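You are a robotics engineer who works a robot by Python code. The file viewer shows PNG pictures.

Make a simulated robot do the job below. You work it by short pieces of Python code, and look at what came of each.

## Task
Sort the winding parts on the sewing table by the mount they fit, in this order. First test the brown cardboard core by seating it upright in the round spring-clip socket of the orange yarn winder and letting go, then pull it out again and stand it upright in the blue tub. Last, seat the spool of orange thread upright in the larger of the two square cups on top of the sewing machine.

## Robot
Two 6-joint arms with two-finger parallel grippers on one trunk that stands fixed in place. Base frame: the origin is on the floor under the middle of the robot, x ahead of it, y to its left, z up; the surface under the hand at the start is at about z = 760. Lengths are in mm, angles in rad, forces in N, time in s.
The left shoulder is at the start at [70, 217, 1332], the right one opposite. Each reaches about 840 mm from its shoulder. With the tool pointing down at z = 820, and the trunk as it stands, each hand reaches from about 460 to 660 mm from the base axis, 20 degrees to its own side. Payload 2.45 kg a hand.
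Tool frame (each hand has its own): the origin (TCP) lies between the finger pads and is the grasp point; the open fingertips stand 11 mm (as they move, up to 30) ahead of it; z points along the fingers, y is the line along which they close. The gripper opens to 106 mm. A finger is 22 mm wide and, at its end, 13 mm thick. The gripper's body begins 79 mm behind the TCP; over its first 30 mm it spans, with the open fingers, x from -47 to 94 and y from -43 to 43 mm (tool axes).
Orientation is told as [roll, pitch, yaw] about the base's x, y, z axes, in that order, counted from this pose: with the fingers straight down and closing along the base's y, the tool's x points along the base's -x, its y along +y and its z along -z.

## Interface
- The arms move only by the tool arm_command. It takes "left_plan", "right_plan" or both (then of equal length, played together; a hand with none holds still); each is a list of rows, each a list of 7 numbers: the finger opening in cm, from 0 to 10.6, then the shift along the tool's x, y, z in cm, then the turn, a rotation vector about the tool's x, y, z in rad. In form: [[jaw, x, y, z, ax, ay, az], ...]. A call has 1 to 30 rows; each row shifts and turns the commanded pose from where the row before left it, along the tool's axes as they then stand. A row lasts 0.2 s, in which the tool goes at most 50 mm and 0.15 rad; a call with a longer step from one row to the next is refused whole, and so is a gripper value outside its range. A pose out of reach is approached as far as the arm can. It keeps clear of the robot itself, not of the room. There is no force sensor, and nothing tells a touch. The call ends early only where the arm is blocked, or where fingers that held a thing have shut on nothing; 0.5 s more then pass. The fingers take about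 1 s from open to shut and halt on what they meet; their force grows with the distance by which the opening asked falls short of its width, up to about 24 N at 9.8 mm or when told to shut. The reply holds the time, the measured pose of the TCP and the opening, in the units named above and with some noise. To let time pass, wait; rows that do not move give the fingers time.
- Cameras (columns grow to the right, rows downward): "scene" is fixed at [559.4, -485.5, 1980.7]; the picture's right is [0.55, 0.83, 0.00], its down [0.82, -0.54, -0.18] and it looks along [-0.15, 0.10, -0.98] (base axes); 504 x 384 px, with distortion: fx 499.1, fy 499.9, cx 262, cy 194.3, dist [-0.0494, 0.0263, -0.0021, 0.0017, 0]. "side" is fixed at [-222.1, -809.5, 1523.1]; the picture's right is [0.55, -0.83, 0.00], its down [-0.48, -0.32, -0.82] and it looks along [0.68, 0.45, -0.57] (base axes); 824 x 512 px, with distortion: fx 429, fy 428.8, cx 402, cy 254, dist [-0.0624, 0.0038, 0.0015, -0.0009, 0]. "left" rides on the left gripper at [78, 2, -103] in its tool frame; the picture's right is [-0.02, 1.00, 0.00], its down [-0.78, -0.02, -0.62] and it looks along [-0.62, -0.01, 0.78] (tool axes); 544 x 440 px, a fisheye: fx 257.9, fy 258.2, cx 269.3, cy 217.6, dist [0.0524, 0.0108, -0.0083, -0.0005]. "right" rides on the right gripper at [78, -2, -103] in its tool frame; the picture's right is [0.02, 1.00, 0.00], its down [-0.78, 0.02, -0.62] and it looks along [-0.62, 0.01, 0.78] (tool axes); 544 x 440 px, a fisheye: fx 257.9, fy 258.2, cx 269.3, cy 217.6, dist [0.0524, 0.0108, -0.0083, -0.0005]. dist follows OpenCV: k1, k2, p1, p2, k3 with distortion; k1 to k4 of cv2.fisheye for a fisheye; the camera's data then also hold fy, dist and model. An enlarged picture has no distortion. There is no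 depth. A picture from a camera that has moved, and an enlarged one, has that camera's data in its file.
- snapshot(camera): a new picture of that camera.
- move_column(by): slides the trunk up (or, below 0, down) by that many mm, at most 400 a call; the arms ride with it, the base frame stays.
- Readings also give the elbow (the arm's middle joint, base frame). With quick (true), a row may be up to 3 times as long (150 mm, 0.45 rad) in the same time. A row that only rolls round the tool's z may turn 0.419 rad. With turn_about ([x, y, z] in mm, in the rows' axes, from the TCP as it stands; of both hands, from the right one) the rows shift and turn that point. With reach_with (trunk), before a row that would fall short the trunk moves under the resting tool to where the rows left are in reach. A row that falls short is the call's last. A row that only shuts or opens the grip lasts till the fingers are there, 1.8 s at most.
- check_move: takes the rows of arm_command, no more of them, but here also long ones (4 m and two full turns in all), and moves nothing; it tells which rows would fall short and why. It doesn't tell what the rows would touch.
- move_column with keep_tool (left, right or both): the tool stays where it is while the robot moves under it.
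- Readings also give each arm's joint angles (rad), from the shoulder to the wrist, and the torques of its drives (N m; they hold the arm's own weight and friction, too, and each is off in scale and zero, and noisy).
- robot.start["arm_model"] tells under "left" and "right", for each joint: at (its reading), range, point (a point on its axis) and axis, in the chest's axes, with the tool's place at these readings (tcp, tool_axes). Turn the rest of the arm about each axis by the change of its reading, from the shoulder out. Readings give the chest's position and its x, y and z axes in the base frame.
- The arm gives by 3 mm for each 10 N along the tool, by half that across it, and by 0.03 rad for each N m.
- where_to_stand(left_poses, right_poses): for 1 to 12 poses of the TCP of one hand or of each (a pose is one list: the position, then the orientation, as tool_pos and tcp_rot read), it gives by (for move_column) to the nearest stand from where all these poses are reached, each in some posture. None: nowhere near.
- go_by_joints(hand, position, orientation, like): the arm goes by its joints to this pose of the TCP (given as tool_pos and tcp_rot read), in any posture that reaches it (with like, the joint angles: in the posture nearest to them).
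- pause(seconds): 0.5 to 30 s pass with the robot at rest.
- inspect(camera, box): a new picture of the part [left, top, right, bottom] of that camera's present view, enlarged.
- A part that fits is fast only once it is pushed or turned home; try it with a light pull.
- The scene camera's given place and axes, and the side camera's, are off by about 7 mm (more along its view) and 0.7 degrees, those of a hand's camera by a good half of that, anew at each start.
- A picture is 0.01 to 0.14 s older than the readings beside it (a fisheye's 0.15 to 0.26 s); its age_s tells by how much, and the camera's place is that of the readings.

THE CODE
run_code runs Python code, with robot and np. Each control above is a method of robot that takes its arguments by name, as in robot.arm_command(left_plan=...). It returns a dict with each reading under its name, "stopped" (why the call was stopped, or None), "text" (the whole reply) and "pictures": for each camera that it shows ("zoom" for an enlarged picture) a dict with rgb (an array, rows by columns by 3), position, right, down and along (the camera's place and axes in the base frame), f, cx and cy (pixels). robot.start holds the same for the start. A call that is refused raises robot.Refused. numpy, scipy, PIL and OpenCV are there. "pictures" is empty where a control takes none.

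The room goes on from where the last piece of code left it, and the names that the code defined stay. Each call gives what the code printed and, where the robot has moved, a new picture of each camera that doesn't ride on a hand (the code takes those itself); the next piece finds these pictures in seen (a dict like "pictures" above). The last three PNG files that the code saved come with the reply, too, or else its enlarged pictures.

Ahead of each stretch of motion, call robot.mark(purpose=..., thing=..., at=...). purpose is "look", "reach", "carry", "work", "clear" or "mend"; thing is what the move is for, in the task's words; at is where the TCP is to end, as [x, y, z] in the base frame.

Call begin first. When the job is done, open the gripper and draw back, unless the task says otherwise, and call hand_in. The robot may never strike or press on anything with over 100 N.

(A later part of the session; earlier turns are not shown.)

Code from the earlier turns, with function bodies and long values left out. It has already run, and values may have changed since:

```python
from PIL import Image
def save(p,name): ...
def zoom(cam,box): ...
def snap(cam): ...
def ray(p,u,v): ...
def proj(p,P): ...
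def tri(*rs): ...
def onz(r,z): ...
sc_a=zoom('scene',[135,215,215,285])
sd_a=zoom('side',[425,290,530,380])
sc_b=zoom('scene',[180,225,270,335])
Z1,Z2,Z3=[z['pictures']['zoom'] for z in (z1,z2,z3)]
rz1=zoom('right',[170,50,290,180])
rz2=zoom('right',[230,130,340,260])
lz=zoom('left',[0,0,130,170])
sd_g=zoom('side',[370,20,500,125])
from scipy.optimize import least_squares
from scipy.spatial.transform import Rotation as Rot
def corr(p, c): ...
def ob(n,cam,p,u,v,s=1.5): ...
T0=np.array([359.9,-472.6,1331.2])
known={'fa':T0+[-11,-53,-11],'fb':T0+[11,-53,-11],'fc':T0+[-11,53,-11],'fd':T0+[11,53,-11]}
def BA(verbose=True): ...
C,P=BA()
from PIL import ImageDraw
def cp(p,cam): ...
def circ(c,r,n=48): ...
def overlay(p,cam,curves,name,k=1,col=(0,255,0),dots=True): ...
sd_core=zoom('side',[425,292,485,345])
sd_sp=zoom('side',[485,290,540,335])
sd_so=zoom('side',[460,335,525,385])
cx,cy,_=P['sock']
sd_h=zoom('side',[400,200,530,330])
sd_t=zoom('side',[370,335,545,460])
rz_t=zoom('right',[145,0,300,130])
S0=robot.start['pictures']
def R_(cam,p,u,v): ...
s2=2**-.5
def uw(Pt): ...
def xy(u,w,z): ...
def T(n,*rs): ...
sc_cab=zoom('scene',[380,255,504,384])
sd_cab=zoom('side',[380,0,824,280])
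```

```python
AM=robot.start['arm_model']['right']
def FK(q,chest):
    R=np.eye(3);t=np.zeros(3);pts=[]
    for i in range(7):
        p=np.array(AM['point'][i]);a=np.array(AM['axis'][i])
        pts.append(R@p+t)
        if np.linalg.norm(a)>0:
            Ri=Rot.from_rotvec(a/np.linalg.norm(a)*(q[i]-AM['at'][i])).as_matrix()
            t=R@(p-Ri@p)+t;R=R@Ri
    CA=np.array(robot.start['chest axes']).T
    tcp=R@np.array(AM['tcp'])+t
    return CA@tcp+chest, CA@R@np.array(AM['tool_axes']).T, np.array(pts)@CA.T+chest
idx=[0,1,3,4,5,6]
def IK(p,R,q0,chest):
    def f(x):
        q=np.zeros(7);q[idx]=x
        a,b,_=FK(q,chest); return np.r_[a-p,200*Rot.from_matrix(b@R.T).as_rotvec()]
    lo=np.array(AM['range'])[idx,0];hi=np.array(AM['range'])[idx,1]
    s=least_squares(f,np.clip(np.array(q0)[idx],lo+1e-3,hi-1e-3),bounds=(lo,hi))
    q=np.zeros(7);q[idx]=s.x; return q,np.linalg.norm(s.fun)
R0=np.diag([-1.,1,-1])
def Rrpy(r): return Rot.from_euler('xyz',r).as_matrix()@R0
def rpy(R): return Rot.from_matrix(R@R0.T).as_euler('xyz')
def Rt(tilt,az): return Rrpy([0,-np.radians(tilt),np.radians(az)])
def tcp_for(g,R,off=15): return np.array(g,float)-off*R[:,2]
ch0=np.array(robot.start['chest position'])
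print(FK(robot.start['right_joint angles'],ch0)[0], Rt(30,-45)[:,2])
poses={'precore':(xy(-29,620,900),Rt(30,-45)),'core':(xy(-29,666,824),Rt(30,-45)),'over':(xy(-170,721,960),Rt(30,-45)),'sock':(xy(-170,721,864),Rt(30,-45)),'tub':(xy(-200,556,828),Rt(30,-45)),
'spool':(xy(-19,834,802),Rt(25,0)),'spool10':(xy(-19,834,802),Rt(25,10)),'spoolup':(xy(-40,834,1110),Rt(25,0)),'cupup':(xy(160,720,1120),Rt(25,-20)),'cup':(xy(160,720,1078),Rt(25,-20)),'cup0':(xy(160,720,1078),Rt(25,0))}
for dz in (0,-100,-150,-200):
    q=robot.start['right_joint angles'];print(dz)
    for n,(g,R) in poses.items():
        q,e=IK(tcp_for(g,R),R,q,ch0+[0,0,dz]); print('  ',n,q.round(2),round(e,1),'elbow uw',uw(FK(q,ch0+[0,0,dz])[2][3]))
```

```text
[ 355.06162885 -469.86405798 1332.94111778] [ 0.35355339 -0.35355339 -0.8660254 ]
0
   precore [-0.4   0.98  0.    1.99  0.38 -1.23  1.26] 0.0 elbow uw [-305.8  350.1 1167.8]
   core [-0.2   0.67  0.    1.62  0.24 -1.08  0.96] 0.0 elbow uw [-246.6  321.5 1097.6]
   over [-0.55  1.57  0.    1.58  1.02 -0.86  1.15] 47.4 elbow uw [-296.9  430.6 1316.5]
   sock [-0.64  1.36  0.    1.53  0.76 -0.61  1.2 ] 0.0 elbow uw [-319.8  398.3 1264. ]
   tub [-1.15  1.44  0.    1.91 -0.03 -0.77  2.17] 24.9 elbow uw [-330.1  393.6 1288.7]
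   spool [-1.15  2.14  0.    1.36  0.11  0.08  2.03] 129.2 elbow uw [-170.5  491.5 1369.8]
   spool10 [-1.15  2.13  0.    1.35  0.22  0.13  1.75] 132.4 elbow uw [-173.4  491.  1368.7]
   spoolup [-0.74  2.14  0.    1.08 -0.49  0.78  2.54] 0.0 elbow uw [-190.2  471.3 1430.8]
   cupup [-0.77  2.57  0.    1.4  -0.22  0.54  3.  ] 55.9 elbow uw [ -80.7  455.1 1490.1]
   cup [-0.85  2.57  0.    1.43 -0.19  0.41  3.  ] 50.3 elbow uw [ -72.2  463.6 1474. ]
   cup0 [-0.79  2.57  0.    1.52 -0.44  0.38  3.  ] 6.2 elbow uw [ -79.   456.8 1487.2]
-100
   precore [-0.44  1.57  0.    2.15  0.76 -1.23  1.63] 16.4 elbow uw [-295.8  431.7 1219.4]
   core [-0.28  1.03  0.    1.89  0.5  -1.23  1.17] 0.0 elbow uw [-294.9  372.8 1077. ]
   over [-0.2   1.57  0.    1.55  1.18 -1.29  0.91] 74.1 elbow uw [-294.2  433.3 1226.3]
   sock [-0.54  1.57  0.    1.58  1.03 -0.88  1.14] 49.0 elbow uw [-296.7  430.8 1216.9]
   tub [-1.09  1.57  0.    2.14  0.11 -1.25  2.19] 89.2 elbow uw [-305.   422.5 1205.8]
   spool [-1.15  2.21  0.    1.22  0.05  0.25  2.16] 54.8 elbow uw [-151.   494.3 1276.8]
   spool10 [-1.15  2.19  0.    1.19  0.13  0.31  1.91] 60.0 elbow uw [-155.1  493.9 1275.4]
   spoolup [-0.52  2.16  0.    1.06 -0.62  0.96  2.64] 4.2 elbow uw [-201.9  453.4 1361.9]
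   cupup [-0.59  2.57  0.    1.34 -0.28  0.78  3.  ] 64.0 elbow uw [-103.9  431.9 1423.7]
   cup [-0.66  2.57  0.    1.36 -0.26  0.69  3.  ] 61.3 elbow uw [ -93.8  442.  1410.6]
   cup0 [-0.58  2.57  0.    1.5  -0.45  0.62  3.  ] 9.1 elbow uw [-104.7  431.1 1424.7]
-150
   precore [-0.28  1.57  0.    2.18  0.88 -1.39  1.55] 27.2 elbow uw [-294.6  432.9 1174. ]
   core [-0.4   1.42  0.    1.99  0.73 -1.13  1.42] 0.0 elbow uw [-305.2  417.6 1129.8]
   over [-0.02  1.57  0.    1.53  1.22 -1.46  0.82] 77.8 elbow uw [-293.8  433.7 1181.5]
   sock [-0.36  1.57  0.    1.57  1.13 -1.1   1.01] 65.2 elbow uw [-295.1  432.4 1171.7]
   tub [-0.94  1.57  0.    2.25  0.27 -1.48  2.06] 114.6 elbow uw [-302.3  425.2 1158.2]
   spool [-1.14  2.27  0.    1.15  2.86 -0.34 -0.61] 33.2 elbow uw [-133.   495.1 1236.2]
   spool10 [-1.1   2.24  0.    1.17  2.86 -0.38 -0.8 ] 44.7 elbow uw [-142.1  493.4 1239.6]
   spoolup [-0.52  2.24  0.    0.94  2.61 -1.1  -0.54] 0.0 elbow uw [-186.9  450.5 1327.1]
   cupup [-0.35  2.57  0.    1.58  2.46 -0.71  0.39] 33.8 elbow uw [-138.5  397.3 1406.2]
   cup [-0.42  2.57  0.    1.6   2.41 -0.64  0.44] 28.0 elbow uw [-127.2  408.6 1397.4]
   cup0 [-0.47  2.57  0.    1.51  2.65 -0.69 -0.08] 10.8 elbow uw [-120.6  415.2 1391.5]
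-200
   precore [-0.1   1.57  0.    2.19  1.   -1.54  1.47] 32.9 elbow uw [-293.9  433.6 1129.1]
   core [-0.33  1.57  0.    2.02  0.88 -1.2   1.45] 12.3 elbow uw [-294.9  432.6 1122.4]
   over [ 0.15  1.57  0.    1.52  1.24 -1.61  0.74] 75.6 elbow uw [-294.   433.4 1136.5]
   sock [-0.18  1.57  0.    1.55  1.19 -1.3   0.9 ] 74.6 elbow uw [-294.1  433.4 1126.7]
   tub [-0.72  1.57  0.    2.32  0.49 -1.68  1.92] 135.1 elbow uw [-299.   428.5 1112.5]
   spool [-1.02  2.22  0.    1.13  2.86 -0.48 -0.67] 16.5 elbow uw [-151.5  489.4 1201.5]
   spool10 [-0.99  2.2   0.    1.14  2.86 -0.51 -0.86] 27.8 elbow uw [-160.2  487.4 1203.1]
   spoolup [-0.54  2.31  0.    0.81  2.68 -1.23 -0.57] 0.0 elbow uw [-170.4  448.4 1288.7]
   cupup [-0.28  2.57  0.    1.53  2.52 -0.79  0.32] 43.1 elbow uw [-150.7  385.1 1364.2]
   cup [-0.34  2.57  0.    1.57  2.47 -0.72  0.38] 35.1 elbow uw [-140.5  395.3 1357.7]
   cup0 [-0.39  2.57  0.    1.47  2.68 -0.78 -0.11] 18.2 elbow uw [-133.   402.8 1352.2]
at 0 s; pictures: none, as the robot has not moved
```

```python
qA=np.array([-0.1,0.7,0,1.4,0.3,-1.0,0.8])
def show(poses,dzs):
  for dz in dzs:
    print(dz)
    for n,(g,R) in poses.items():
        q,e=IK(tcp_for(g,R),R,qA,ch0+[0,0,dz]); print('  ',n,q.round(2),round(e,1),'elbow uw',uw(FK(q,ch0+[0,0,dz])[2][3]))
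poses={'precore':(xy(-29,620,900),Rt(30,-45)),'core':(xy(-29,666,824),Rt(30,-45)),'lift':(xy(-70,660,990),Rt(30,-45)),'over':(xy(-170,721,920),Rt(30,-45)),'sock':(xy(-170,721,864),Rt(30,-45)),'overtub':(xy(-190,556,910),Rt(30,-45)),'tub':(xy(-190,556,828),Rt(30,-45))}
show(poses,(0,60,120))
poses={'prespool':(xy(-100,800,900),Rt(25,0)),'spool':(xy(-19,834,802),Rt(25,0)),'spool10':(xy(-19,834,802),Rt(25,10)),'spoolup':(xy(-70,834,950),Rt(25,0)),'spoolup2':(xy(-40,834,1110),Rt(25,0)),'cupup':(xy(160,720,1120),Rt(25,-20)),'cup':(xy(160,720,1078),Rt(25,-20)),'cup0':(xy(160,720,1078),Rt(25,0))}
show(poses,(-50,-100,-150,-200))
```

```text
0
   precore [-0.4   0.98  0.    1.99  0.38 -1.23  1.26] 0.0 elbow uw [-305.8  350.1 1167.8]
   core [-0.2   0.67  0.    1.62  0.24 -1.08  0.96] 0.0 elbow uw [-246.6  321.5 1097.6]
   lift [-0.46  1.57  0.    1.98  0.81 -1.15  1.5 ] 30.0 elbow uw [-295.9  431.5 1319. ]
   over [-0.69  1.57  0.    1.57  0.91 -0.68  1.28] 28.6 elbow uw [-298.5  428.9 1313.3]
   sock [-0.64  1.36  0.    1.53  0.76 -0.61  1.2 ] 0.0 elbow uw [-319.8  398.3 1264. ]
   overtub [-1.11  1.57  0.    2.11  0.1  -1.17  2.2 ] 74.6 elbow uw [-305.2  422.2 1305.6]
   tub [-1.15  1.46  0.    1.92 -0.02 -0.78  2.18] 21.0 elbow uw [-326.   398.9 1291.7]
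60
   precore [-0.34  0.71  0.    1.83  0.21 -1.15  1.09] 0.0 elbow uw [-276.   306.6 1170.5]
   core [-0.13  0.53  0.    1.41  0.14 -0.93  0.89] 0.0 elbow uw [-213.3  307.2 1134.1]
   lift [-0.64  1.57  0.    1.93  0.67 -0.92  1.61] 7.5 elbow uw [-297.9  429.6 1374.4]
   over [-0.61  1.31  0.    1.52  0.75 -0.63  1.16] 0.0 elbow uw [-321.1  392.5 1312.9]
   sock [-0.35  0.98  0.    1.34  0.62 -0.69  0.85] 0.0 elbow uw [-299.6  355.4 1225.2]
   overtub [-1.15  1.5   0.    1.97  0.01 -0.88  2.2 ] 36.4 elbow uw [-319.1  407.3 1356.5]
   tub [-0.91  1.02  0.    1.75  0.06 -0.64  1.63] 0.0 elbow uw [-357.2  308.7 1273. ]
120
   precore [-0.28  0.55  0.    1.63  0.09 -1.01  0.99] 0.0 elbow uw [-243.1  282.  1199.4]
   core [-0.02  0.43  0.    1.13  0.05 -0.75  0.84] 0.0 elbow uw [-175.1  306.8 1180.9]
   lift [-0.43  1.04  0.    1.8   0.45 -1.03  1.21] 0.0 elbow uw [-310.8  358.8 1302.8]
   over [-0.34  0.96  0.    1.32  0.62 -0.69  0.84] 0.0 elbow uw [-297.1  353.9 1281. ]
   sock [-0.17  0.77  0.    1.08  0.55 -0.61  0.64] 0.0 elbow uw [-255.5  344.1 1236.5]
   overtub [-1.04  1.23  0.    1.83  0.01 -0.65  1.91] 0.0 elbow uw [-352.2  351.7 1376.8]
   tub [-0.68  0.72  0.    1.51  0.06 -0.55  1.28] 0.0 elbow uw [-326.1  257.6 1259.2]
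-50
   prespool [ 0.12  1.1   0.    1.1   1.29 -1.09 -0.47] 0.0 elbow uw [-259.7  422.8 1153. ]
   spool [ 0.86  0.67  0.    0.19  0.81 -0.9  -0.89] 1.0 elbow uw [ -96.6  471.8 1152.6]
   spool10 [ 0.86  0.69  0.    0.19  0.87 -0.94 -1.1 ] 9.8 elbow uw [-101.2  472.3 1153.5]
   spoolup [ 0.47  0.99  0.    0.97  1.06 -1.28 -0.52] 0.0 elbow uw [-209.8  449.  1149.9]
   spoolup2 [ 0.82  0.99  0.    1.07  0.9  -1.65 -0.42] 0.0 elbow uw [-183.   476.6 1192.5]
   cupup [ 0.82  0.45  0.    1.54  0.29 -1.94  0.25] 0.0 elbow uw [ -43.4  446.  1119.8]
   cup [ 0.72  0.45  0.    1.56  0.3  -1.86  0.27] 0.0 elbow uw [ -56.8  434.7 1100. ]
   cup0 [ 0.71  0.55  0.    1.53  0.55 -1.8  -0.02] 0.0 elbow uw [ -82.9  444.9 1108.5]
-100
   prespool [ 0.07  1.24  0.    1.19  1.4  -1.11 -0.4 ] 0.0 elbow uw [-277.8  426.9 1137.7]
   spool [ 0.61  0.75  0.    0.68  0.85 -1.1  -0.63] 0.0 elbow uw [-142.8  451.  1070.5]
   spool10 [ 0.74  0.74  0.    0.48  0.88 -1.12 -0.93] 0.0 elbow uw [-126.3  464.9 1090.7]
   spoolup [ 0.5   1.05  0.    1.04  1.08 -1.37 -0.47] 0.0 elbow uw [-217.7  453.7 1116.5]
   spoolup2 [ 0.99  0.96  0.    1.03  0.79 -1.77 -0.45] 0.0 elbow uw [-164.2  487.1 1163.2]
   cupup [ 0.93  0.44  0.    1.52  0.27 -2.01  0.22] 5.8 elbow uw [ -29.6  457.5 1095.1]
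   cup [ 0.84  0.45  0.    1.54  0.28 -1.96  0.24] 0.0 elbow uw [ -40.6  448.  1074. ]
   cup0 [ 0.83  0.54  0.    1.51  0.53 -1.91 -0.03] 0.0 elbow uw [ -66.6  457.8 1081.3]
-150
   prespool [ 0.02  1.39  0.    1.25  1.54 -1.12 -0.35] 0.0 elbow uw [-289.8  430.8 1129. ]
   spool [ 0.56  0.82  0.    0.87  0.88 -1.22 -0.53] 0.0 elbow uw [-163.8  450.2 1025.8]
   spool10 [ 0.65  0.81  0.    0.73  0.92 -1.25 -0.79] 0.0 elbow uw [-152.1  459.4 1037. ]
   spoolup [ 0.59  1.08  0.    1.07  1.07 -1.48 -0.44] 0.0 elbow uw [-217.4  460.5 1082.1]
   spoolup2 [ 1.19  0.9   0.    0.94  0.64 -1.87 -0.5 ] 0.0 elbow uw [-141.   496.4 1142. ]
   cupup [ 1.03  0.45  0.    1.48  0.28 -2.01  0.2 ] 22.8 elbow uw [ -21.4  466.7 1069.5]
   cup [ 0.94  0.44  0.    1.51  0.28 -2.01  0.22] 8.6 elbow uw [ -28.7  459.1 1048.7]
   cup0 [ 0.96  0.52  0.    1.47  0.49 -2.01 -0.06] 0.0 elbow uw [ -47.3  468.7 1058.8]
-200
   prespool [-0.07  1.57  0.    1.27  1.73 -1.1  -0.34] 0.7 elbow uw [-293.8  433.6 1130.1]
   spool [ 0.57  0.88  0.    0.98  0.91 -1.32 -0.46] 0.0 elbow uw [-176.2  454.2  987.7]
   spool10 [ 0.65  0.87  0.    0.86  0.94 -1.36 -0.71] 0.0 elbow uw [-165.9  461.5  996.1]
   spoolup [ 0.73  1.08  0.    1.07  1.01 -1.6  -0.44] 0.0 elbow uw [-207.9  469.5 1046.6]
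   spoolup2 [ 1.43  0.84  0.    0.81  0.45 -1.93 -0.58] 0.0 elbow uw [-117.7  501.  1132.7]
   cupup [ 1.17  0.42  0.    1.38  0.22 -2.01  0.15] 37.2 elbow uw [  -3.9  472.9 1053.9]
   cup [ 1.05  0.44  0.    1.47  0.27 -2.01  0.19] 25.3 elbow uw [ -19.4  467.9 1024.1]
   cup0 [ 1.06  0.53  0.    1.44  0.51 -2.01 -0.07] 16.9 elbow uw [ -42.3  477.1 1031.6]
at 0 s; pictures: none, as the robot has not moved
```

```python
Rc=Rt(30,-45)
gcore=np.array([P['core'][0],P['core'][1],823.])
pre=tcp_for(gcore,Rc,15+110)
q1,e=IK(pre,Rc,qA,ch0); print(pre,uw(pre),q1.round(2),e)
q0=np.array(robot.start['right_joint angles'])
for s in np.linspace(0,1,11):
    a,b,pts_=FK(q0+(q1-q0)*s,ch0); print(round(s,1),uw(a),b[:,2].round(2),'wrist',uw(pts_[5]),'elbow',uw(pts_[3]))
def pose(p,R): return [float(x) for x in list(p)+list(rpy(R))]
print(robot.where_to_stand(right_poses=[pose(pre,Rc),pose(tcp_for(gcore,Rc),Rc)])['text'])
print(robot.where_to_stand(right_poses=[pose(tcp_for(g,Rc),Rc) for g in (gcore,xy(-170,721,920),xy(-170,721,864),xy(-180,560,910),xy(-180,560,828))])['text'])
poses={'a':(xy(-55,640,975),Rc),'b':(xy(-110,700,950),Rc),'c':(xy(-170,721,900),Rc),'d':(xy(-178,640,910),Rc),'e':(xy(-185,560,890),Rc),'e2':(xy(-185,560,890),Rt(30,-60)),'e3':(xy(-200,556,890),Rt(30,-70)),'f':(xy(-200,556,828),Rt(30,-70))}
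show(poses,(110,))
```

```text
[ 405.98680843 -447.12681614  931.25317547] [-29.1 603.2 931.3] [-0.46  1.12  0.    2.06  0.44 -1.22  1.38] 2.8600745452041336e-13
0.0 [ -81.2  583.3 1332.9] [ 0. -0. -1.] wrist [ -81.   583.1 1549.9] elbow [-312.7  397.6 1420.7]
0.1 [ -70.   608.3 1286.7] [ 0.   -0.07 -1.  ] wrist [ -60.4  597.3 1503.2] elbow [-305.7  412.3 1401.1]
0.2 [ -60.8  628.1 1239.9] [ 0.02 -0.13 -0.99] wrist [ -43.4  605.7 1455. ] elbow [-300.   423.4 1379.4]
0.3 [ -53.   642.5 1193.2] [ 0.04 -0.19 -0.98] wrist [ -30.   608.3 1406.3] elbow [-296.   430.6 1356. ]
0.4 [ -46.6  651.6 1147.5] [ 0.07 -0.24 -0.97] wrist [ -20.4  605.3 1357.9] elbow [-293.7  433.8 1331.6]
0.5 [ -41.3  655.3 1103.5] [ 0.1  -0.28 -0.96] wrist [ -14.3  597.1 1310.8] elbow [-293.2  432.8 1307. ]
0.6 [ -37.   653.9 1061.9] [ 0.14 -0.31 -0.94] wrist [ -11.6  584.1 1265.9] elbow [-294.6  427.7 1282.7]
0.7 [ -33.6  647.6 1023.4] [ 0.19 -0.33 -0.92] wrist [ -12.1  566.8 1223.7] elbow [-297.7  418.6 1259.5]
0.8 [-31.2 636.7 988.4] [ 0.24 -0.35 -0.91] wrist [ -15.4  545.8 1184.9] elbow [-302.4  405.6 1237.9]
0.9 [-29.6 621.7 957.6] [ 0.3  -0.35 -0.89] wrist [ -21.2  521.6 1149.9] elbow [-308.5  389.1 1218.6]
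1.0 [-29.1 603.2 931.3] [ 0.35 -0.35 -0.87] wrist [ -29.1  494.8 1119.2] elbow [-315.7  369.2 1202.2]
by: 0.0
by: None
110
   a [-0.42  0.95  0.    1.85  0.37 -1.09  1.2 ] 0.0 elbow uw [-305.9  343.5 1272.2]
   b [-0.36  1.    0.    1.57  0.52 -0.88  1.03] 0.0 elbow uw [-302.1  357.8 1280.4]
   c [-0.31  0.92  0.    1.29  0.6  -0.68  0.8 ] 0.0 elbow uw [-290.5  350.9 1261.2]
   d [-0.74  1.15  0.    1.64  0.39 -0.62  1.41] 0.0 elbow uw [-339.1  351.8 1332.7]
   e [-0.94  1.1   0.    1.79  0.07 -0.65  1.71] 0.0 elbow uw [-356.4  325.8 1338.9]
   e2 [-0.82  0.98  0.    1.8   0.13 -0.87  1.74] 0.0 elbow uw [-350.   306.4 1307.1]
   e3 [-0.79  0.97  0.    1.8   0.16 -0.97  1.85] 0.0 elbow uw [-348.   304.7 1302.2]
   f [-0.6   0.68  0.    1.55  0.03 -0.87  1.62] 0.0 elbow uw [-311.6  258.6 1234. ]
at 0 s; pictures: scene, side
```

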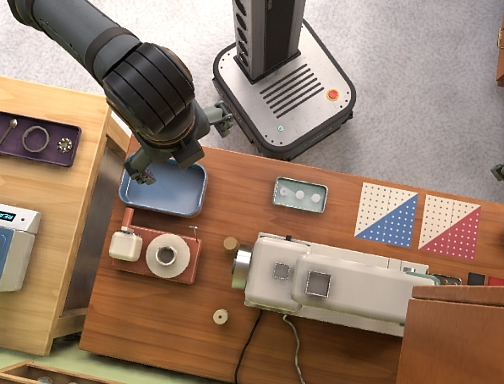

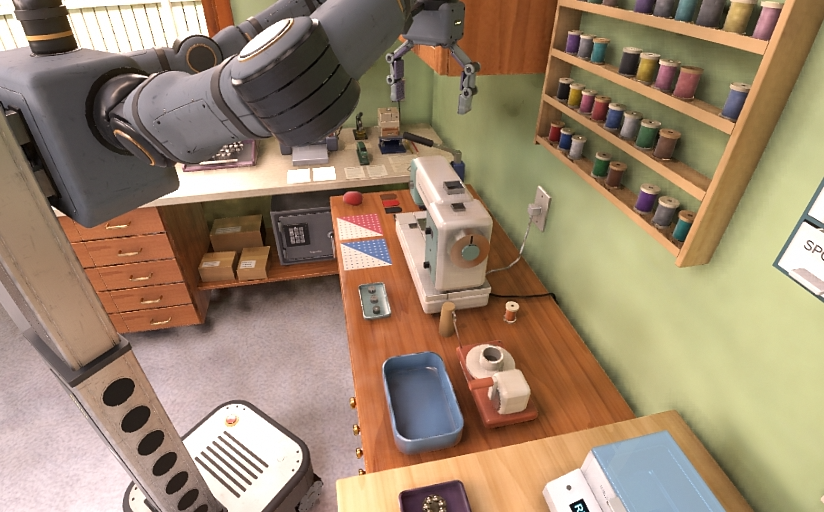

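```python
for n,(g,R) in {'core':(gcore,Rc),'over':(xy(-170,721,920),Rc),'over2':(xy(-170,721,900),Rc),'sock':(xy(-170,721,864),Rc),**poses,'tub':(xy(-180,560,828),Rc),'ot':(xy(-180,560,910),Rc)}.items():
    print(n,robot.where_to_stand(right_poses=[pose(tcp_for(g,R),R)])['text'])
def uwa(Pt): Pt=np.atleast_2d(Pt); return np.stack([(Pt[:,0]+Pt[:,1])*s2,(Pt[:,0]-Pt[:,1])*s2,Pt[:,2]],1)
def dbox(p,lo,hi):
    q=np.maximum(np.array(lo)-p,p-np.array(hi)); return np.linalg.norm(np.maximum(q,0),axis=1)+np.minimum(q.max(1),0)
def dcyl(p,ax,c,r,a0,a1):
    o=[i for i in range(3) if i!=ax]; q=np.stack([np.linalg.norm(p[:,o]-c,axis=1)-r,np.maximum(a0-p[:,ax],p[:,ax]-a1)],1)
    return np.linalg.norm(np.maximum(q,0),axis=1)+np.minimum(q.max(1),0)
def dseg(p,a,b,r):
    a=np.array(a,float);b=np.array(b,float);t=np.clip((p-a)@(b-a)/((b-a)@(b-a)),0,1); return np.linalg.norm(p-a-t[:,None]*(b-a),axis=1)-r
W={'wheel':lambda p:np.minimum(dcyl(p,0,[716,968],47,2,40),dcyl(p,0,[716,968],21,-4,3)),
'pillar':lambda p:dbox(p,[35,648,820],[150,785,1028]),'arm':lambda p:dbox(p,[115,665,940],[440,775,1036]),'mbase':lambda p:dbox(p,[30,627,759],[440,798,826]),
'guide':lambda p:np.minimum(dseg(p,[-110,676,788],[-110,652,878],2),dcyl(p,1,[-110,888.5],13,648,654)),
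'winder':lambda p:np.minimum(dbox(p,[-305,665,759],[-98,777,790]),dcyl(p,2,[-170,721],55,789,800)),
'socket':lambda p:dcyl(p,2,[-170,721],24,789,825),
'housing':lambda p:np.minimum(dbox(p,[-299,675,789],[-224,755,860]),dcyl(p,1,[-264.6,866],11,634,690)),
'tub':lambda p:np.min([dbox(p,[-324,485,759],[-113,492,807]),dbox(p,[-324,620,759],[-113,627,807]),dbox(p,[-324,485,759],[-317,627,807]),dbox(p,[-120,485,759],[-113,627,807])],0),
'table':lambda p:p[:,2]-759,'cab':lambda p:dbox(p,[262,700,1278],[900,1000,2000]),'wall':lambda p:np.minimum(995-p[:,1],dbox(p,[-450,915,1080],[150,1000,1700]))}
def grid(xs,ys,zs): return np.array(np.meshgrid(xs,ys,zs)).reshape(3,-1).T
L=np.linspace
def hand_pts(o):
    dz=np.sqrt(47.3**2-(o/2-14.8)**2)-27.9; h=o/2
    f=np.vstack([grid([-11,0,11],[h,h+13],L(-52+dz,11+dz,9)),grid([-13,13],[h+13,h+22],[-52+dz,-20+dz]),grid([-12,12],[38],[-78])])
    return np.vstack([f,f*[1,-1,1],grid(L(-47,94,13),L(-43,43,9),[-79,-94,-109]),grid(L(-50,100,10),L(-48,48,7),[-125,-140]),grid(L(-50,50,7),L(-48,48,7),L(-150,-260,6))])
def clear(p,R,o,extra=None):
    hp=hand_pts(o)
    if extra is not None: hp=np.vstack([hp,extra])
    X=uwa(hp@R.T+p); return {k:round(float(f(X).min())) for k,f in W.items()}
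def minclear(lst): return {k:min(c[k] for c in lst) for k in lst[0]}
for pu in ([-29,603,931],[-40,585,920],[-45,590,905],[-40,575,930]):
    pre=xy(*pu); q1,e=IK(pre,Rc,qA,ch0); print(pu,q1.round(2),round(e,1))
    print(minclear([clear(*FK(q0+(q1-q0)*s,ch0)[:2],106) for s in L(0,1,41)]))
print(clear(tcp_for(gcore,Rc),Rc,58))
```

```text
core by: 0.0
over by: 100.0
over2 by: -500.0
sock by: 0.0
a by: 100.0
b by: 100.0
c by: -500.0
d by: 100.0
e by: 100.0
e2 by: 100.0
e3 by: 100.0
f by: 100.0
tub by: 100.0
ot by: -600.0
[-29, 603, 931] [-0.46  1.11  0.    2.06  0.44 -1.23  1.38] 0.0
{'wheel': 23, 'pillar': 1, 'arm': 75, 'mbase': 94, 'guide': 41, 'winder': 142, 'socket': 145, 'housing': 156, 'tub': 110, 'table': 157, 'cab': 225, 'wall': 222}
[-40, 585, 920] [-0.57  1.19  0.    2.1   0.41 -1.17  1.5 ] 0.0
{'wheel': 26, 'pillar': 12, 'arm': 84, 'mbase': 92, 'guide': 46, 'winder': 142, 'socket': 145, 'housing': 150, 'tub': 98, 'table': 146, 'cab': 224, 'wall': 224}
[-45, 590, 905] [-0.55  1.1   0.    2.05  0.37 -1.15  1.42] 0.0
{'wheel': 20, 'pillar': 6, 'arm': 82, 'mbase': 77, 'guide': 33, 'winder': 126, 'socket': 131, 'housing': 139, 'tub': 83, 'table': 131, 'cab': 226, 'wall': 219}
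[-40, 575, 930] [-0.66  1.38  0.    2.16  0.45 -1.12  1.68] 0.0
{'wheel': 30, 'pillar': 14, 'arm': 90, 'mbase': 105, 'guide': 59, 'winder': 155, 'socket': 158, 'housing': 159, 'tub': 108, 'table': 156, 'cab': 221, 'wall': 229}
{'wheel': 22, 'pillar': 13, 'arm': 100, 'mbase': 10, 'guide': 21, 'winder': 31, 'socket': 82, 'housing': 144, 'tub': 45, 'table': 47, 'cab': 335, 'wall': 297}
at 0 s; pictures: scene, side
```

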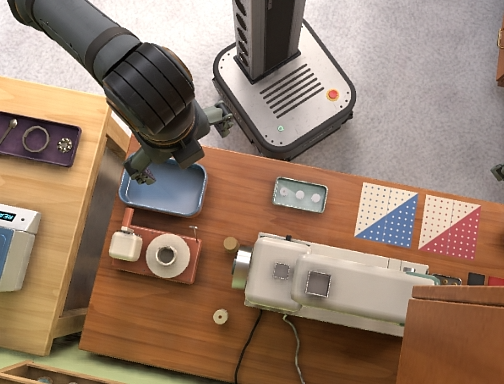

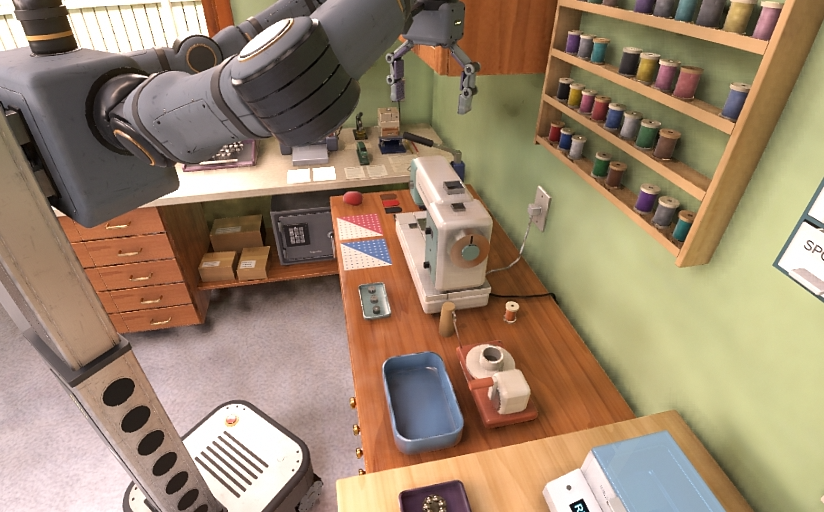

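```python
for dz in (0,120):
  ch=ch0+[0,0,dz]
  for pu,R in (([-29,603,931],Rc),([-40,585,940],Rc),([-45,570,950],Rc),([-45,570,950],Rt(30,-35)),([-30,560,930],Rt(30,-35)),([-50,580,940],Rt(25,-35))):
    pre=xy(*pu); q1,e=IK(pre,R,qA,ch); 
    m=minclear([clear(*FK(q0+(q1-q0)*s,ch)[:2],106) for s in L(0,1,41)])
    print(dz,pu,q1.round(2),round(e,1),{k:v for k,v in m.items() if v<60})
```

```text
0 [-29, 603, 931] [-0.46  1.11  0.    2.06  0.44 -1.23  1.38] 0.0 {'wheel': 23, 'pillar': 1, 'guide': 41}
0 [-40, 585, 940] [-0.71  1.57  0.    2.15  0.52 -1.05  1.82] 1.6 {'wheel': 21, 'pillar': 7, 'guide': 59}
0 [-45, 570, 950] [-0.7   1.57  0.    2.2   0.51 -1.12  1.85] 10.1 {'wheel': 33, 'pillar': 18}
0 [-45, 570, 950] [-0.72  1.57  0.    2.19  0.47 -1.06  1.72] 21.8 {'wheel': 32, 'pillar': 17}
0 [-30, 560, 930] [-0.78  1.57  0.    2.19  0.41 -0.99  1.77] 4.5 {'wheel': 29, 'pillar': 13}
0 [-50, 580, 940] [-0.68  1.57  0.    2.1   0.65 -0.99  1.57] 19.6 {'wheel': 30, 'pillar': 14, 'guide': 50}
120 [-29, 603, 931] [-0.33  0.58  0.    1.72  0.11 -1.06  1.03] 0.0 {'wheel': 10, 'pillar': -9, 'guide': 41}
120 [-40, 585, 940] [-0.42  0.64  0.    1.81  0.12 -1.07  1.1 ] 0.0 {'wheel': 28, 'pillar': -3, 'guide': 58}
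120 [-45, 570, 950] [-0.48  0.68  0.    1.89  0.12 -1.09  1.16] 0.0 {'wheel': 43, 'pillar': 5}
120 [-45, 570, 950] [-0.54  0.78  0.    1.9   0.2  -0.96  1.06] 0.0 {'wheel': 48, 'pillar': 11}
120 [-30, 560, 930] [-0.49  0.62  0.    1.85  0.12 -0.97  0.96] 0.0 {'wheel': 45, 'pillar': 6}
120 [-50, 580, 940] [-0.48  0.79  0.    1.82  0.35 -0.99  0.95] 0.0 {'wheel': 42, 'pillar': 6, 'guide': 54}
at 0 s; pictures: none, as the robot has not moved
```

```python
ch=ch0+[0,0,120]
for pu,R in (([-50,585,1050],Rt(25,-45)),([-50,585,1070],Rt(25,-45)),([-50,570,1030],Rc),([-70,570,1000],Rc),([-60,560,1000],Rc),([-45,555,1020],Rc),([-45,570,1060],Rt(25,-45))):
    pre=xy(*pu); q1,e=IK(pre,R,qA,ch); 
    m=minclear([clear(*FK(q0+(q1-q0)*s,ch)[:2],106) for s in L(0,1,41)])
    print(pu,q1.round(2),round(e,1),{k:v for k,v in m.items() if v<70})
```

```text
[-50, 585, 1050] [-0.7   1.57  0.    2.09  0.65 -1.    1.72] 4.8 {'pillar': 46}
[-50, 585, 1070] [-0.64  1.57  0.    2.12  0.7  -1.08  1.69] 13.2 {'pillar': 54}
[-50, 570, 1030] [-0.67  1.26  0.    2.13  0.38 -1.12  1.61] 0.0 {'pillar': 45}
[-70, 570, 1000] [-0.7   1.16  0.    2.06  0.3  -1.05  1.55] 0.0 {'wheel': 65, 'pillar': 38}
[-60, 560, 1000] [-0.66  1.05  0.    2.08  0.26 -1.11  1.48] 0.0 {'pillar': 37}
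[-45, 555, 1020] [-0.63  1.07  0.    2.14  0.29 -1.19  1.49] 0.0 {'pillar': 48}
[-45, 570, 1060] [-0.68  1.57  0.    2.15  0.64 -1.06  1.75] 8.1 {'pillar': 59}
at 0 s; pictures: none, as the robot has not moved
```

```python
last=robot.start
def rep(r):
    global last; last=r
    print('t',r['t'],'stopped',r['stopped'],'pos',r['right_tool_pos'],'uw',uw(r['right_tool_pos']),'rot',r['right_tcp_rot'],'open',r['right_opening'])
    print('  q',r['right_joint angles'],'tq',r['right_joint torques'],'chest',r['chest position']); return r
def cur(): return np.array(last['right_tool_pos'],float),Rrpy(last['right_tcp_rot'])
def fl(p): return [round(float(x),1) for x in p]
pre=xy(-45,555,1020); q1,e=IK(pre,Rc,qA,ch)
robot.mark(purpose='reach',thing='brown cardboard core',at=fl(tcp_for(gcore,Rc)))
rep(robot.move_column(by=120))
r=rep(robot.go_by_joints(hand='right',position=fl(pre),orientation=[float(x) for x in rpy(Rc)],like=[float(x) for x in q1]))
print(r['text'])
h1=snap('right'); save(h1,'a.png')
```

```text
t 2.1 stopped None pos [360.7, -474.5, 1449.6] uw [ -80.5  590.6 1449.6] rot [0.002, 0.002, -0.001] open 105.9
  q [0.443, 1.857, 0.0, 1.766, 1.937, -1.95, 0.202] tq [6.03, 14.13, -0.05, -2.32, 0.08, 0.03, -0.06] chest [5.8, -3.2, 1451.2]
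t 5.0 stopped None pos [362.1, -424.6, 1017.2] uw [ -44.2  556.3 1017.2] rot [-0.002, -0.522, -0.783] open 105.9
  q [-0.639, 1.075, 0.0, 2.145, 0.281, -1.183, 1.497] tq [3.88, 9.0, -0.32, 3.83, -0.8, 0.0, -0.03] chest [3.8, -3.2, 1452.1]
t: 5.0
left_tool_pos: [629.3, -23.9, 1351.7]
left_tcp_rot: [0.0, 0.005, 0.001]
left_opening: 105.7
left_joint angles: [1.497, -0.41, 0.0, 0.501, -0.03, -2.007, 0.398]
left_joint torques: [17.68, -0.35, 0.84, 7.4, -0.2, -0.3, -0.02]
left_elbow: [345.0, 99.4, 1463.0]
right_tool_pos: [362.1, -424.6, 1017.2]
right_tcp_rot: [-0.002, -0.522, -0.783]
right_opening: 105.9
right_joint angles: [-0.639, 1.075, 0.0, 2.145, 0.281, -1.183, 1.497]
right_joint torques: [3.88, 9.0, -0.32, 3.83, -0.8, 0.0, -0.03]
right_elbow: [7.9, -479.3, 1323.3]
trunk travel left (down, up): [-925.0, 15.0]
chest position: [3.8, -3.2, 1452.1]
chest axes: [[1.0, 0.0, -0.0029], [0.0001, 1.0, 0.0018], [0.0029, -0.0018, 1.0]]
at 5 s; pictures: scene, side, a.png
```

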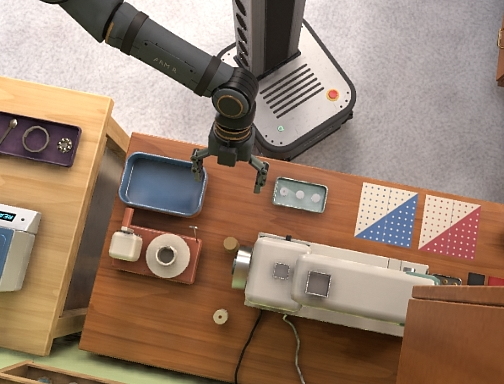

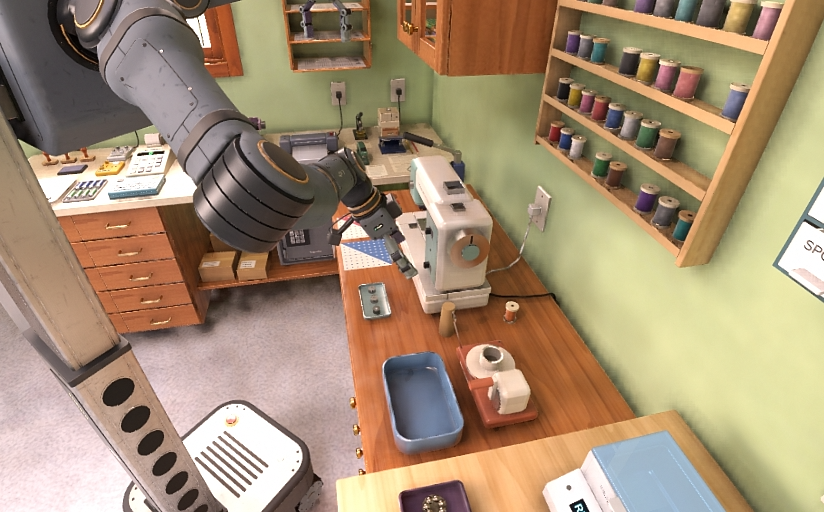

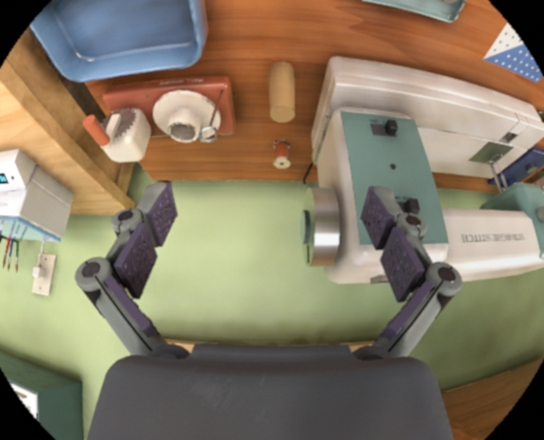

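```python
h1a=zoom('right',[145,70,245,160]); h1b=zoom('right',[230,55,335,180])
def marks():
    return [circ(P['core'],14.5),circ([*P['core'][:2],758.5],18.3),circ(P['spool'],16.3),circ(P['sock'],19.3),circ(P['sock'],23.3),np.array([P[k] for k in('screw','screw2','screw3','spool','core')])]
overlay(h1a,'right',marks(),'a.png',k=2); overlay(h1b,'right',marks(),'b.png',k=2)
p_,R_c=cur(); POSE1=(p_,R_c)
sc_g2=zoom('scene',[185,135,275,200]); sd_g2=zoom('side',[365,215,435,285])
tips=np.array([[11,-53,11],[-11,-53,11],[11,53,11],[-11,53,11]])@R_c.T+p_
a=overlay(sc_g2,'scene',[tips],'t1.jpg'); b=overlay(sd_g2,'side',[tips],'t2.jpg')
def hcat(ims,name):
    im=Image.new('RGB',(sum(i.width for i in ims),max(i.height for i in ims))); x=0
    for i in ims: im.paste(i,(x,0)); x+=i.width
    im.save(name)
hcat([a,b],'c.png')
print(proj(cp(sc_g2,'scene'),tips),proj(cp(sd_g2,'side'),tips))
print(h1a['position'],h1b['position'],h1['position'],h1a['along'],h1b['along'])
```

```text
[[105.17009213 229.97403058]
 [ 90.12507231 275.20467755]
 [395.8046631  287.31199949]
 [384.88671548 333.49993947]] [[462.55830505 449.20014043]
 [534.48972156 407.49144849]
 [387.14121972 222.70250611]
 [452.06112979 184.04430133]]
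[ 275.5 -342.5 1068.5] [ 275.5 -342.5 1068.5] [ 275.5 -342.5 1068.5] [ 0.667  -0.6468 -0.3697] [ 0.667  -0.6468 -0.3697]
at 5 s; pictures: a.png, b.png, c.png
```

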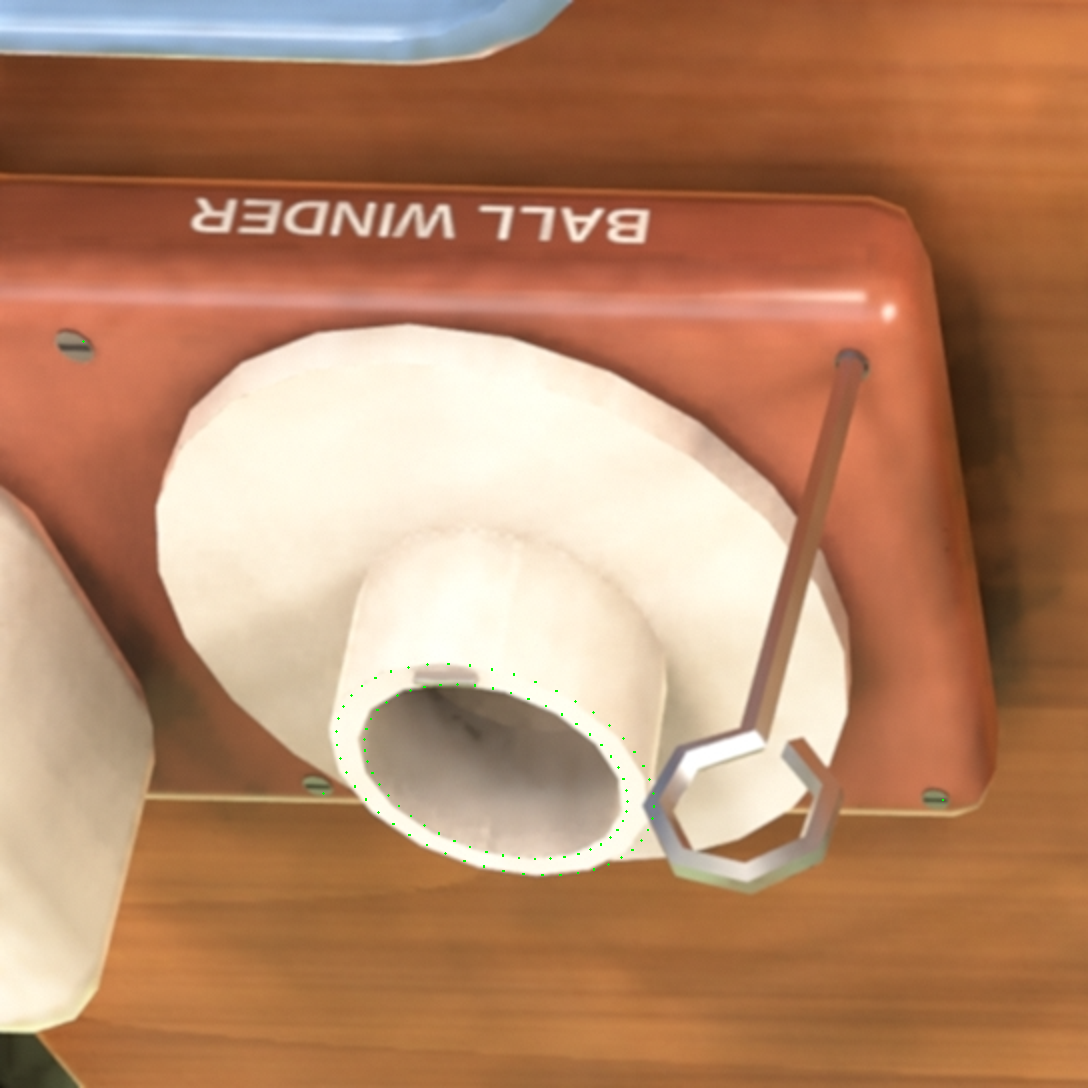

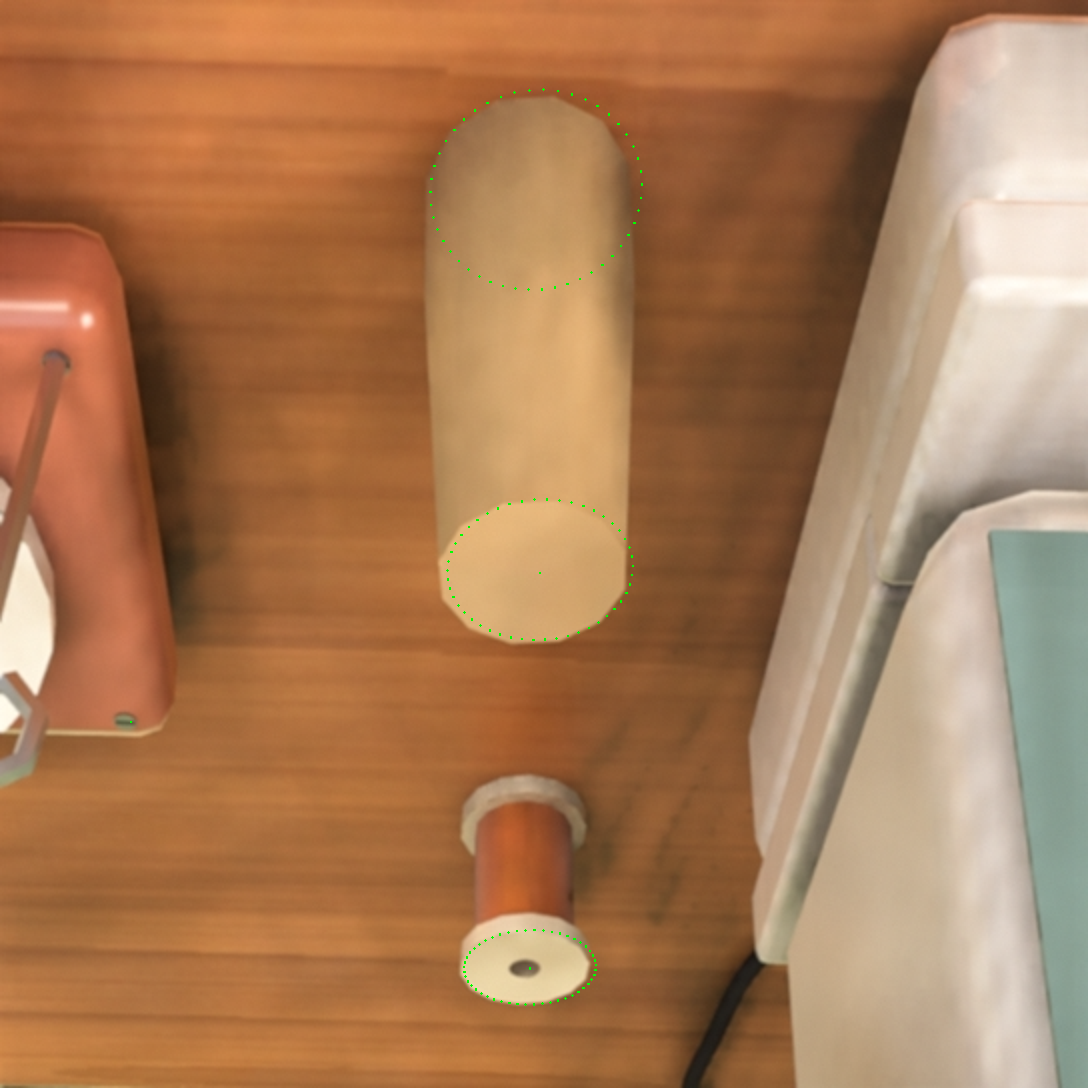

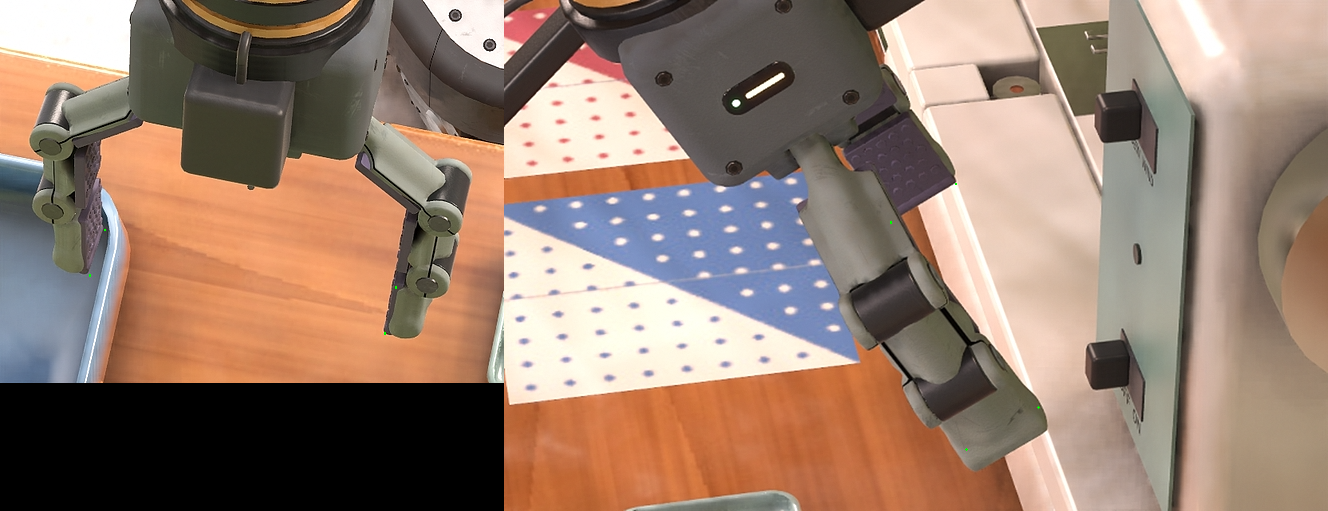

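```python
def h(x): return (x+.5)/2-.5
ob('sock','right',h1a,h(491),h(770));ob('screw','right',h1a,h(935),h(798));ob('screw2','right',h1a,h(74),h(346));ob('screw3','right',h1a,h(317),h(786))
ob('core','right',h1b,h(534),h(572));ob('spool','right',h1b,h(524),h(968))
known['g1']=tips[1];known['g3']=tips[3]
ob('g1','scene',sc_g2,89,273,4);ob('g3','scene',sc_g2,385,334,4);ob('g3','side',sd_g2,452,183,4)
C,P=BA()
from scipy.interpolate import CubicSpline, PchipInterpolator
from scipy.spatial.transform import Slerp
def path(wps,vmax=30,wmax=0.10,blend=25,start=None,vend=None,acc=9):
    """wps: list of (pos,R,jaw_mm). returns sampled poses on a corner-rounded path with eased speed"""
    p0,Rs=start or cur()
    Ps=[p0]+[np.array(w[0],float) for w in wps]; Rs=[Rs]+[w[1] for w in wps]
    seg=[max(np.linalg.norm(b-a),Rot.from_matrix(Ra.T@Rb).magnitude()*vmax/wmax,1e-3) for a,b,Ra,Rb in zip(Ps,Ps[1:],Rs,Rs[1:])]
    S=np.r_[0,np.cumsum(seg)]; sl=Slerp(S,Rot.from_matrix(Rs))
    def lin(s): return np.array([np.interp(s,S,[p[i] for p in Ps]) for i in range(3)])
    def pos(s):
        for i in range(1,len(S)-1):
            b=min(blend,seg[i-1]/2,seg[i]/2)
            if abs(s-S[i])<b:
                t=(s-S[i]+b)/(2*b); return (1-t)**2*lin(S[i]-b)+2*t*(1-t)*Ps[i]+t*t*lin(S[i]+b)
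        return lin(s)
    n=1
    while True:
        k=np.arange(n); v=np.minimum(vmax,np.minimum((k+.7)*acc,(n-k-.3)*acc))
        if v.sum()>=S[-1]: break
        n+=1
    ss=np.minimum(np.cumsum(v)*S[-1]/v.sum(),S[-1])
    return [(pos(s),sl(s).as_matrix(),wps[min(int(np.searchsorted(S,s-1e-6))-1,len(wps)-1)][2]) for s in ss]
def rows(pl,start=None):
    p,R=start or cur(); out=[]
    for q,Q,j in pl:
        out.append([j/10]+[float(x) for x in R.T@(q-p)/10]+[float(x) for x in Rot.from_matrix(R.T@Q).as_rotvec()]); p,R=q,Q
    return out
def chk(pl,extra=None,o=None,lim=45):
    m=minclear([clear(p,R,o or max(j,30),extra) for p,R,j in pl]); print(len(pl),'rows; clear',{k:v for k,v in m.items() if v<lim})
    print(robot.check_move(right_plan=rows(pl))['text'])
def go(pl): return rep(robot.arm_command(right_plan=rows(pl)))
gcore=np.array([P['core'][0],P['core'][1],P['core'][2]-20])
pl=path([(tcp_for(gcore,Rc,15+85),Rc,58),(tcp_for(gcore,Rc),Rc,58)],vmax=28,blend=50,acc=7)
chk(pl); chk(pl[:7],o=106)
```

```text
scene [2.5 2.1 3. ] [-0.18  0.25  0.2 ]
side [-0.1 -1.8  9. ] [-1.2  -0.03 -0.06]
right [-0.1  0.2  0.7] [ 0.16 -0.12 -0.01]
left [-0.3  0.3 -1.9] [-0.07  0.06  0.27]
B0 [ 593.2 -396.1 1052.6] [0.8 0.8 1. ]
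B1 [ 621.9 -367.2 1052.2] [1.  0.9 1.1]
B2 [ 651.4 -396.4 1051.6] [1.  0.9 1.1]
B3 [ 622.6 -425.2 1052. ] [0.9 0.9 1. ]
S0 [ 546.4 -438.6 1034.6] [0.7 0.7 0.9]
S1 [ 565.2 -419.4 1034.5] [0.8 0.8 1. ]
S2 [ 584.9 -438.9 1034.5] [0.8 0.8 1. ]
S3 [ 565.8 -458.2 1034.4] [0.7 0.8 0.9]
core [ 449.1 -491.5  843.2] [0.6 0.8 1. ]
screw [ 462.4 -619.5  788.5] [0.6 1.1 1.1]
screw2 [ 321.5 -633.7  788.7] [0.6 1.2 1.3]
screw3 [ 384.7 -697.1  788.9] [0.6 1.3 1.2]
sock [ 388.3 -630.4  823.5] [0.6 1.  1. ]
spool [ 574.6 -603.3  804. ] [0.9 1.2 1.2]
[]
12 rows; clear {'wheel': 23, 'pillar': 14, 'mbase': 11, 'guide': 17, 'winder': 31, 'tub': 44}
every row is in reach
7 rows; clear {'pillar': 15, 'guide': 16}
every row is in reach
at 5 s; pictures: scene, side
```

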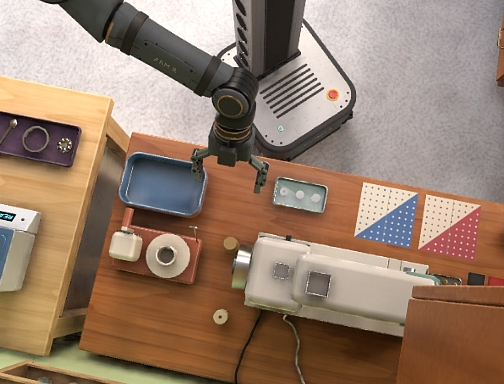

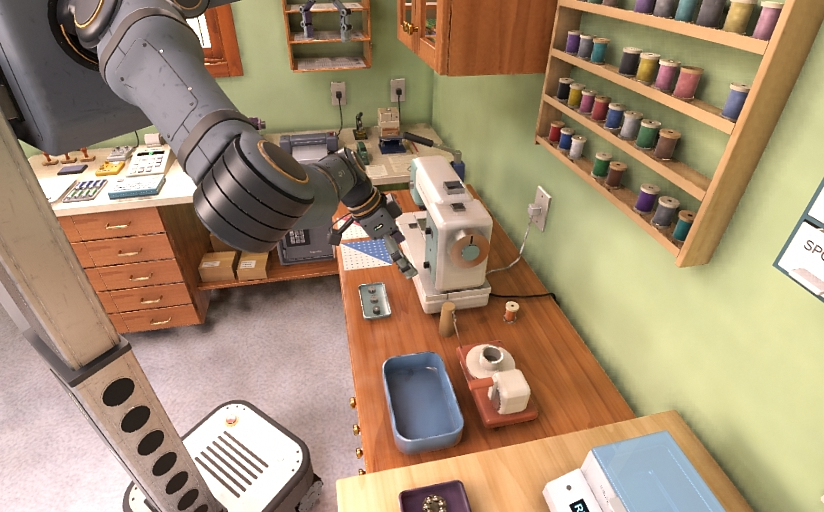

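```python
robot.mark(purpose='reach',thing='brown cardboard core',at=fl(pl[-1][0]))
go(pl); print('target',pl[-1][0])
h2=snap('right'); overlay(h2,'right',marks(),'a.png',k=2)
s_=zoom('side',[390,250,520,350]); overlay(s_,'side',marks(),'b.png')
s_=zoom('scene',[195,205,270,265]); overlay(s_,'scene',marks(),'c.png')
```

```text
t 8.6 stopped None pos [443.7, -485.7, 839.3] uw [-29.7 657.2 839.3] rot [0.0, -0.525, -0.785] open 58.6
  q [-0.052, 0.438, 0.0, 1.169, 0.051, -0.756, 0.859] tq [6.81, 10.03, 0.09, 6.06, -0.35, 0.47, -0.02] chest [4.0, -2.9, 1452.1]
target [ 443.77871645 -486.16146475  836.15433678]
at 9 s; pictures: scene, side, a.png, b.png, c.png
```

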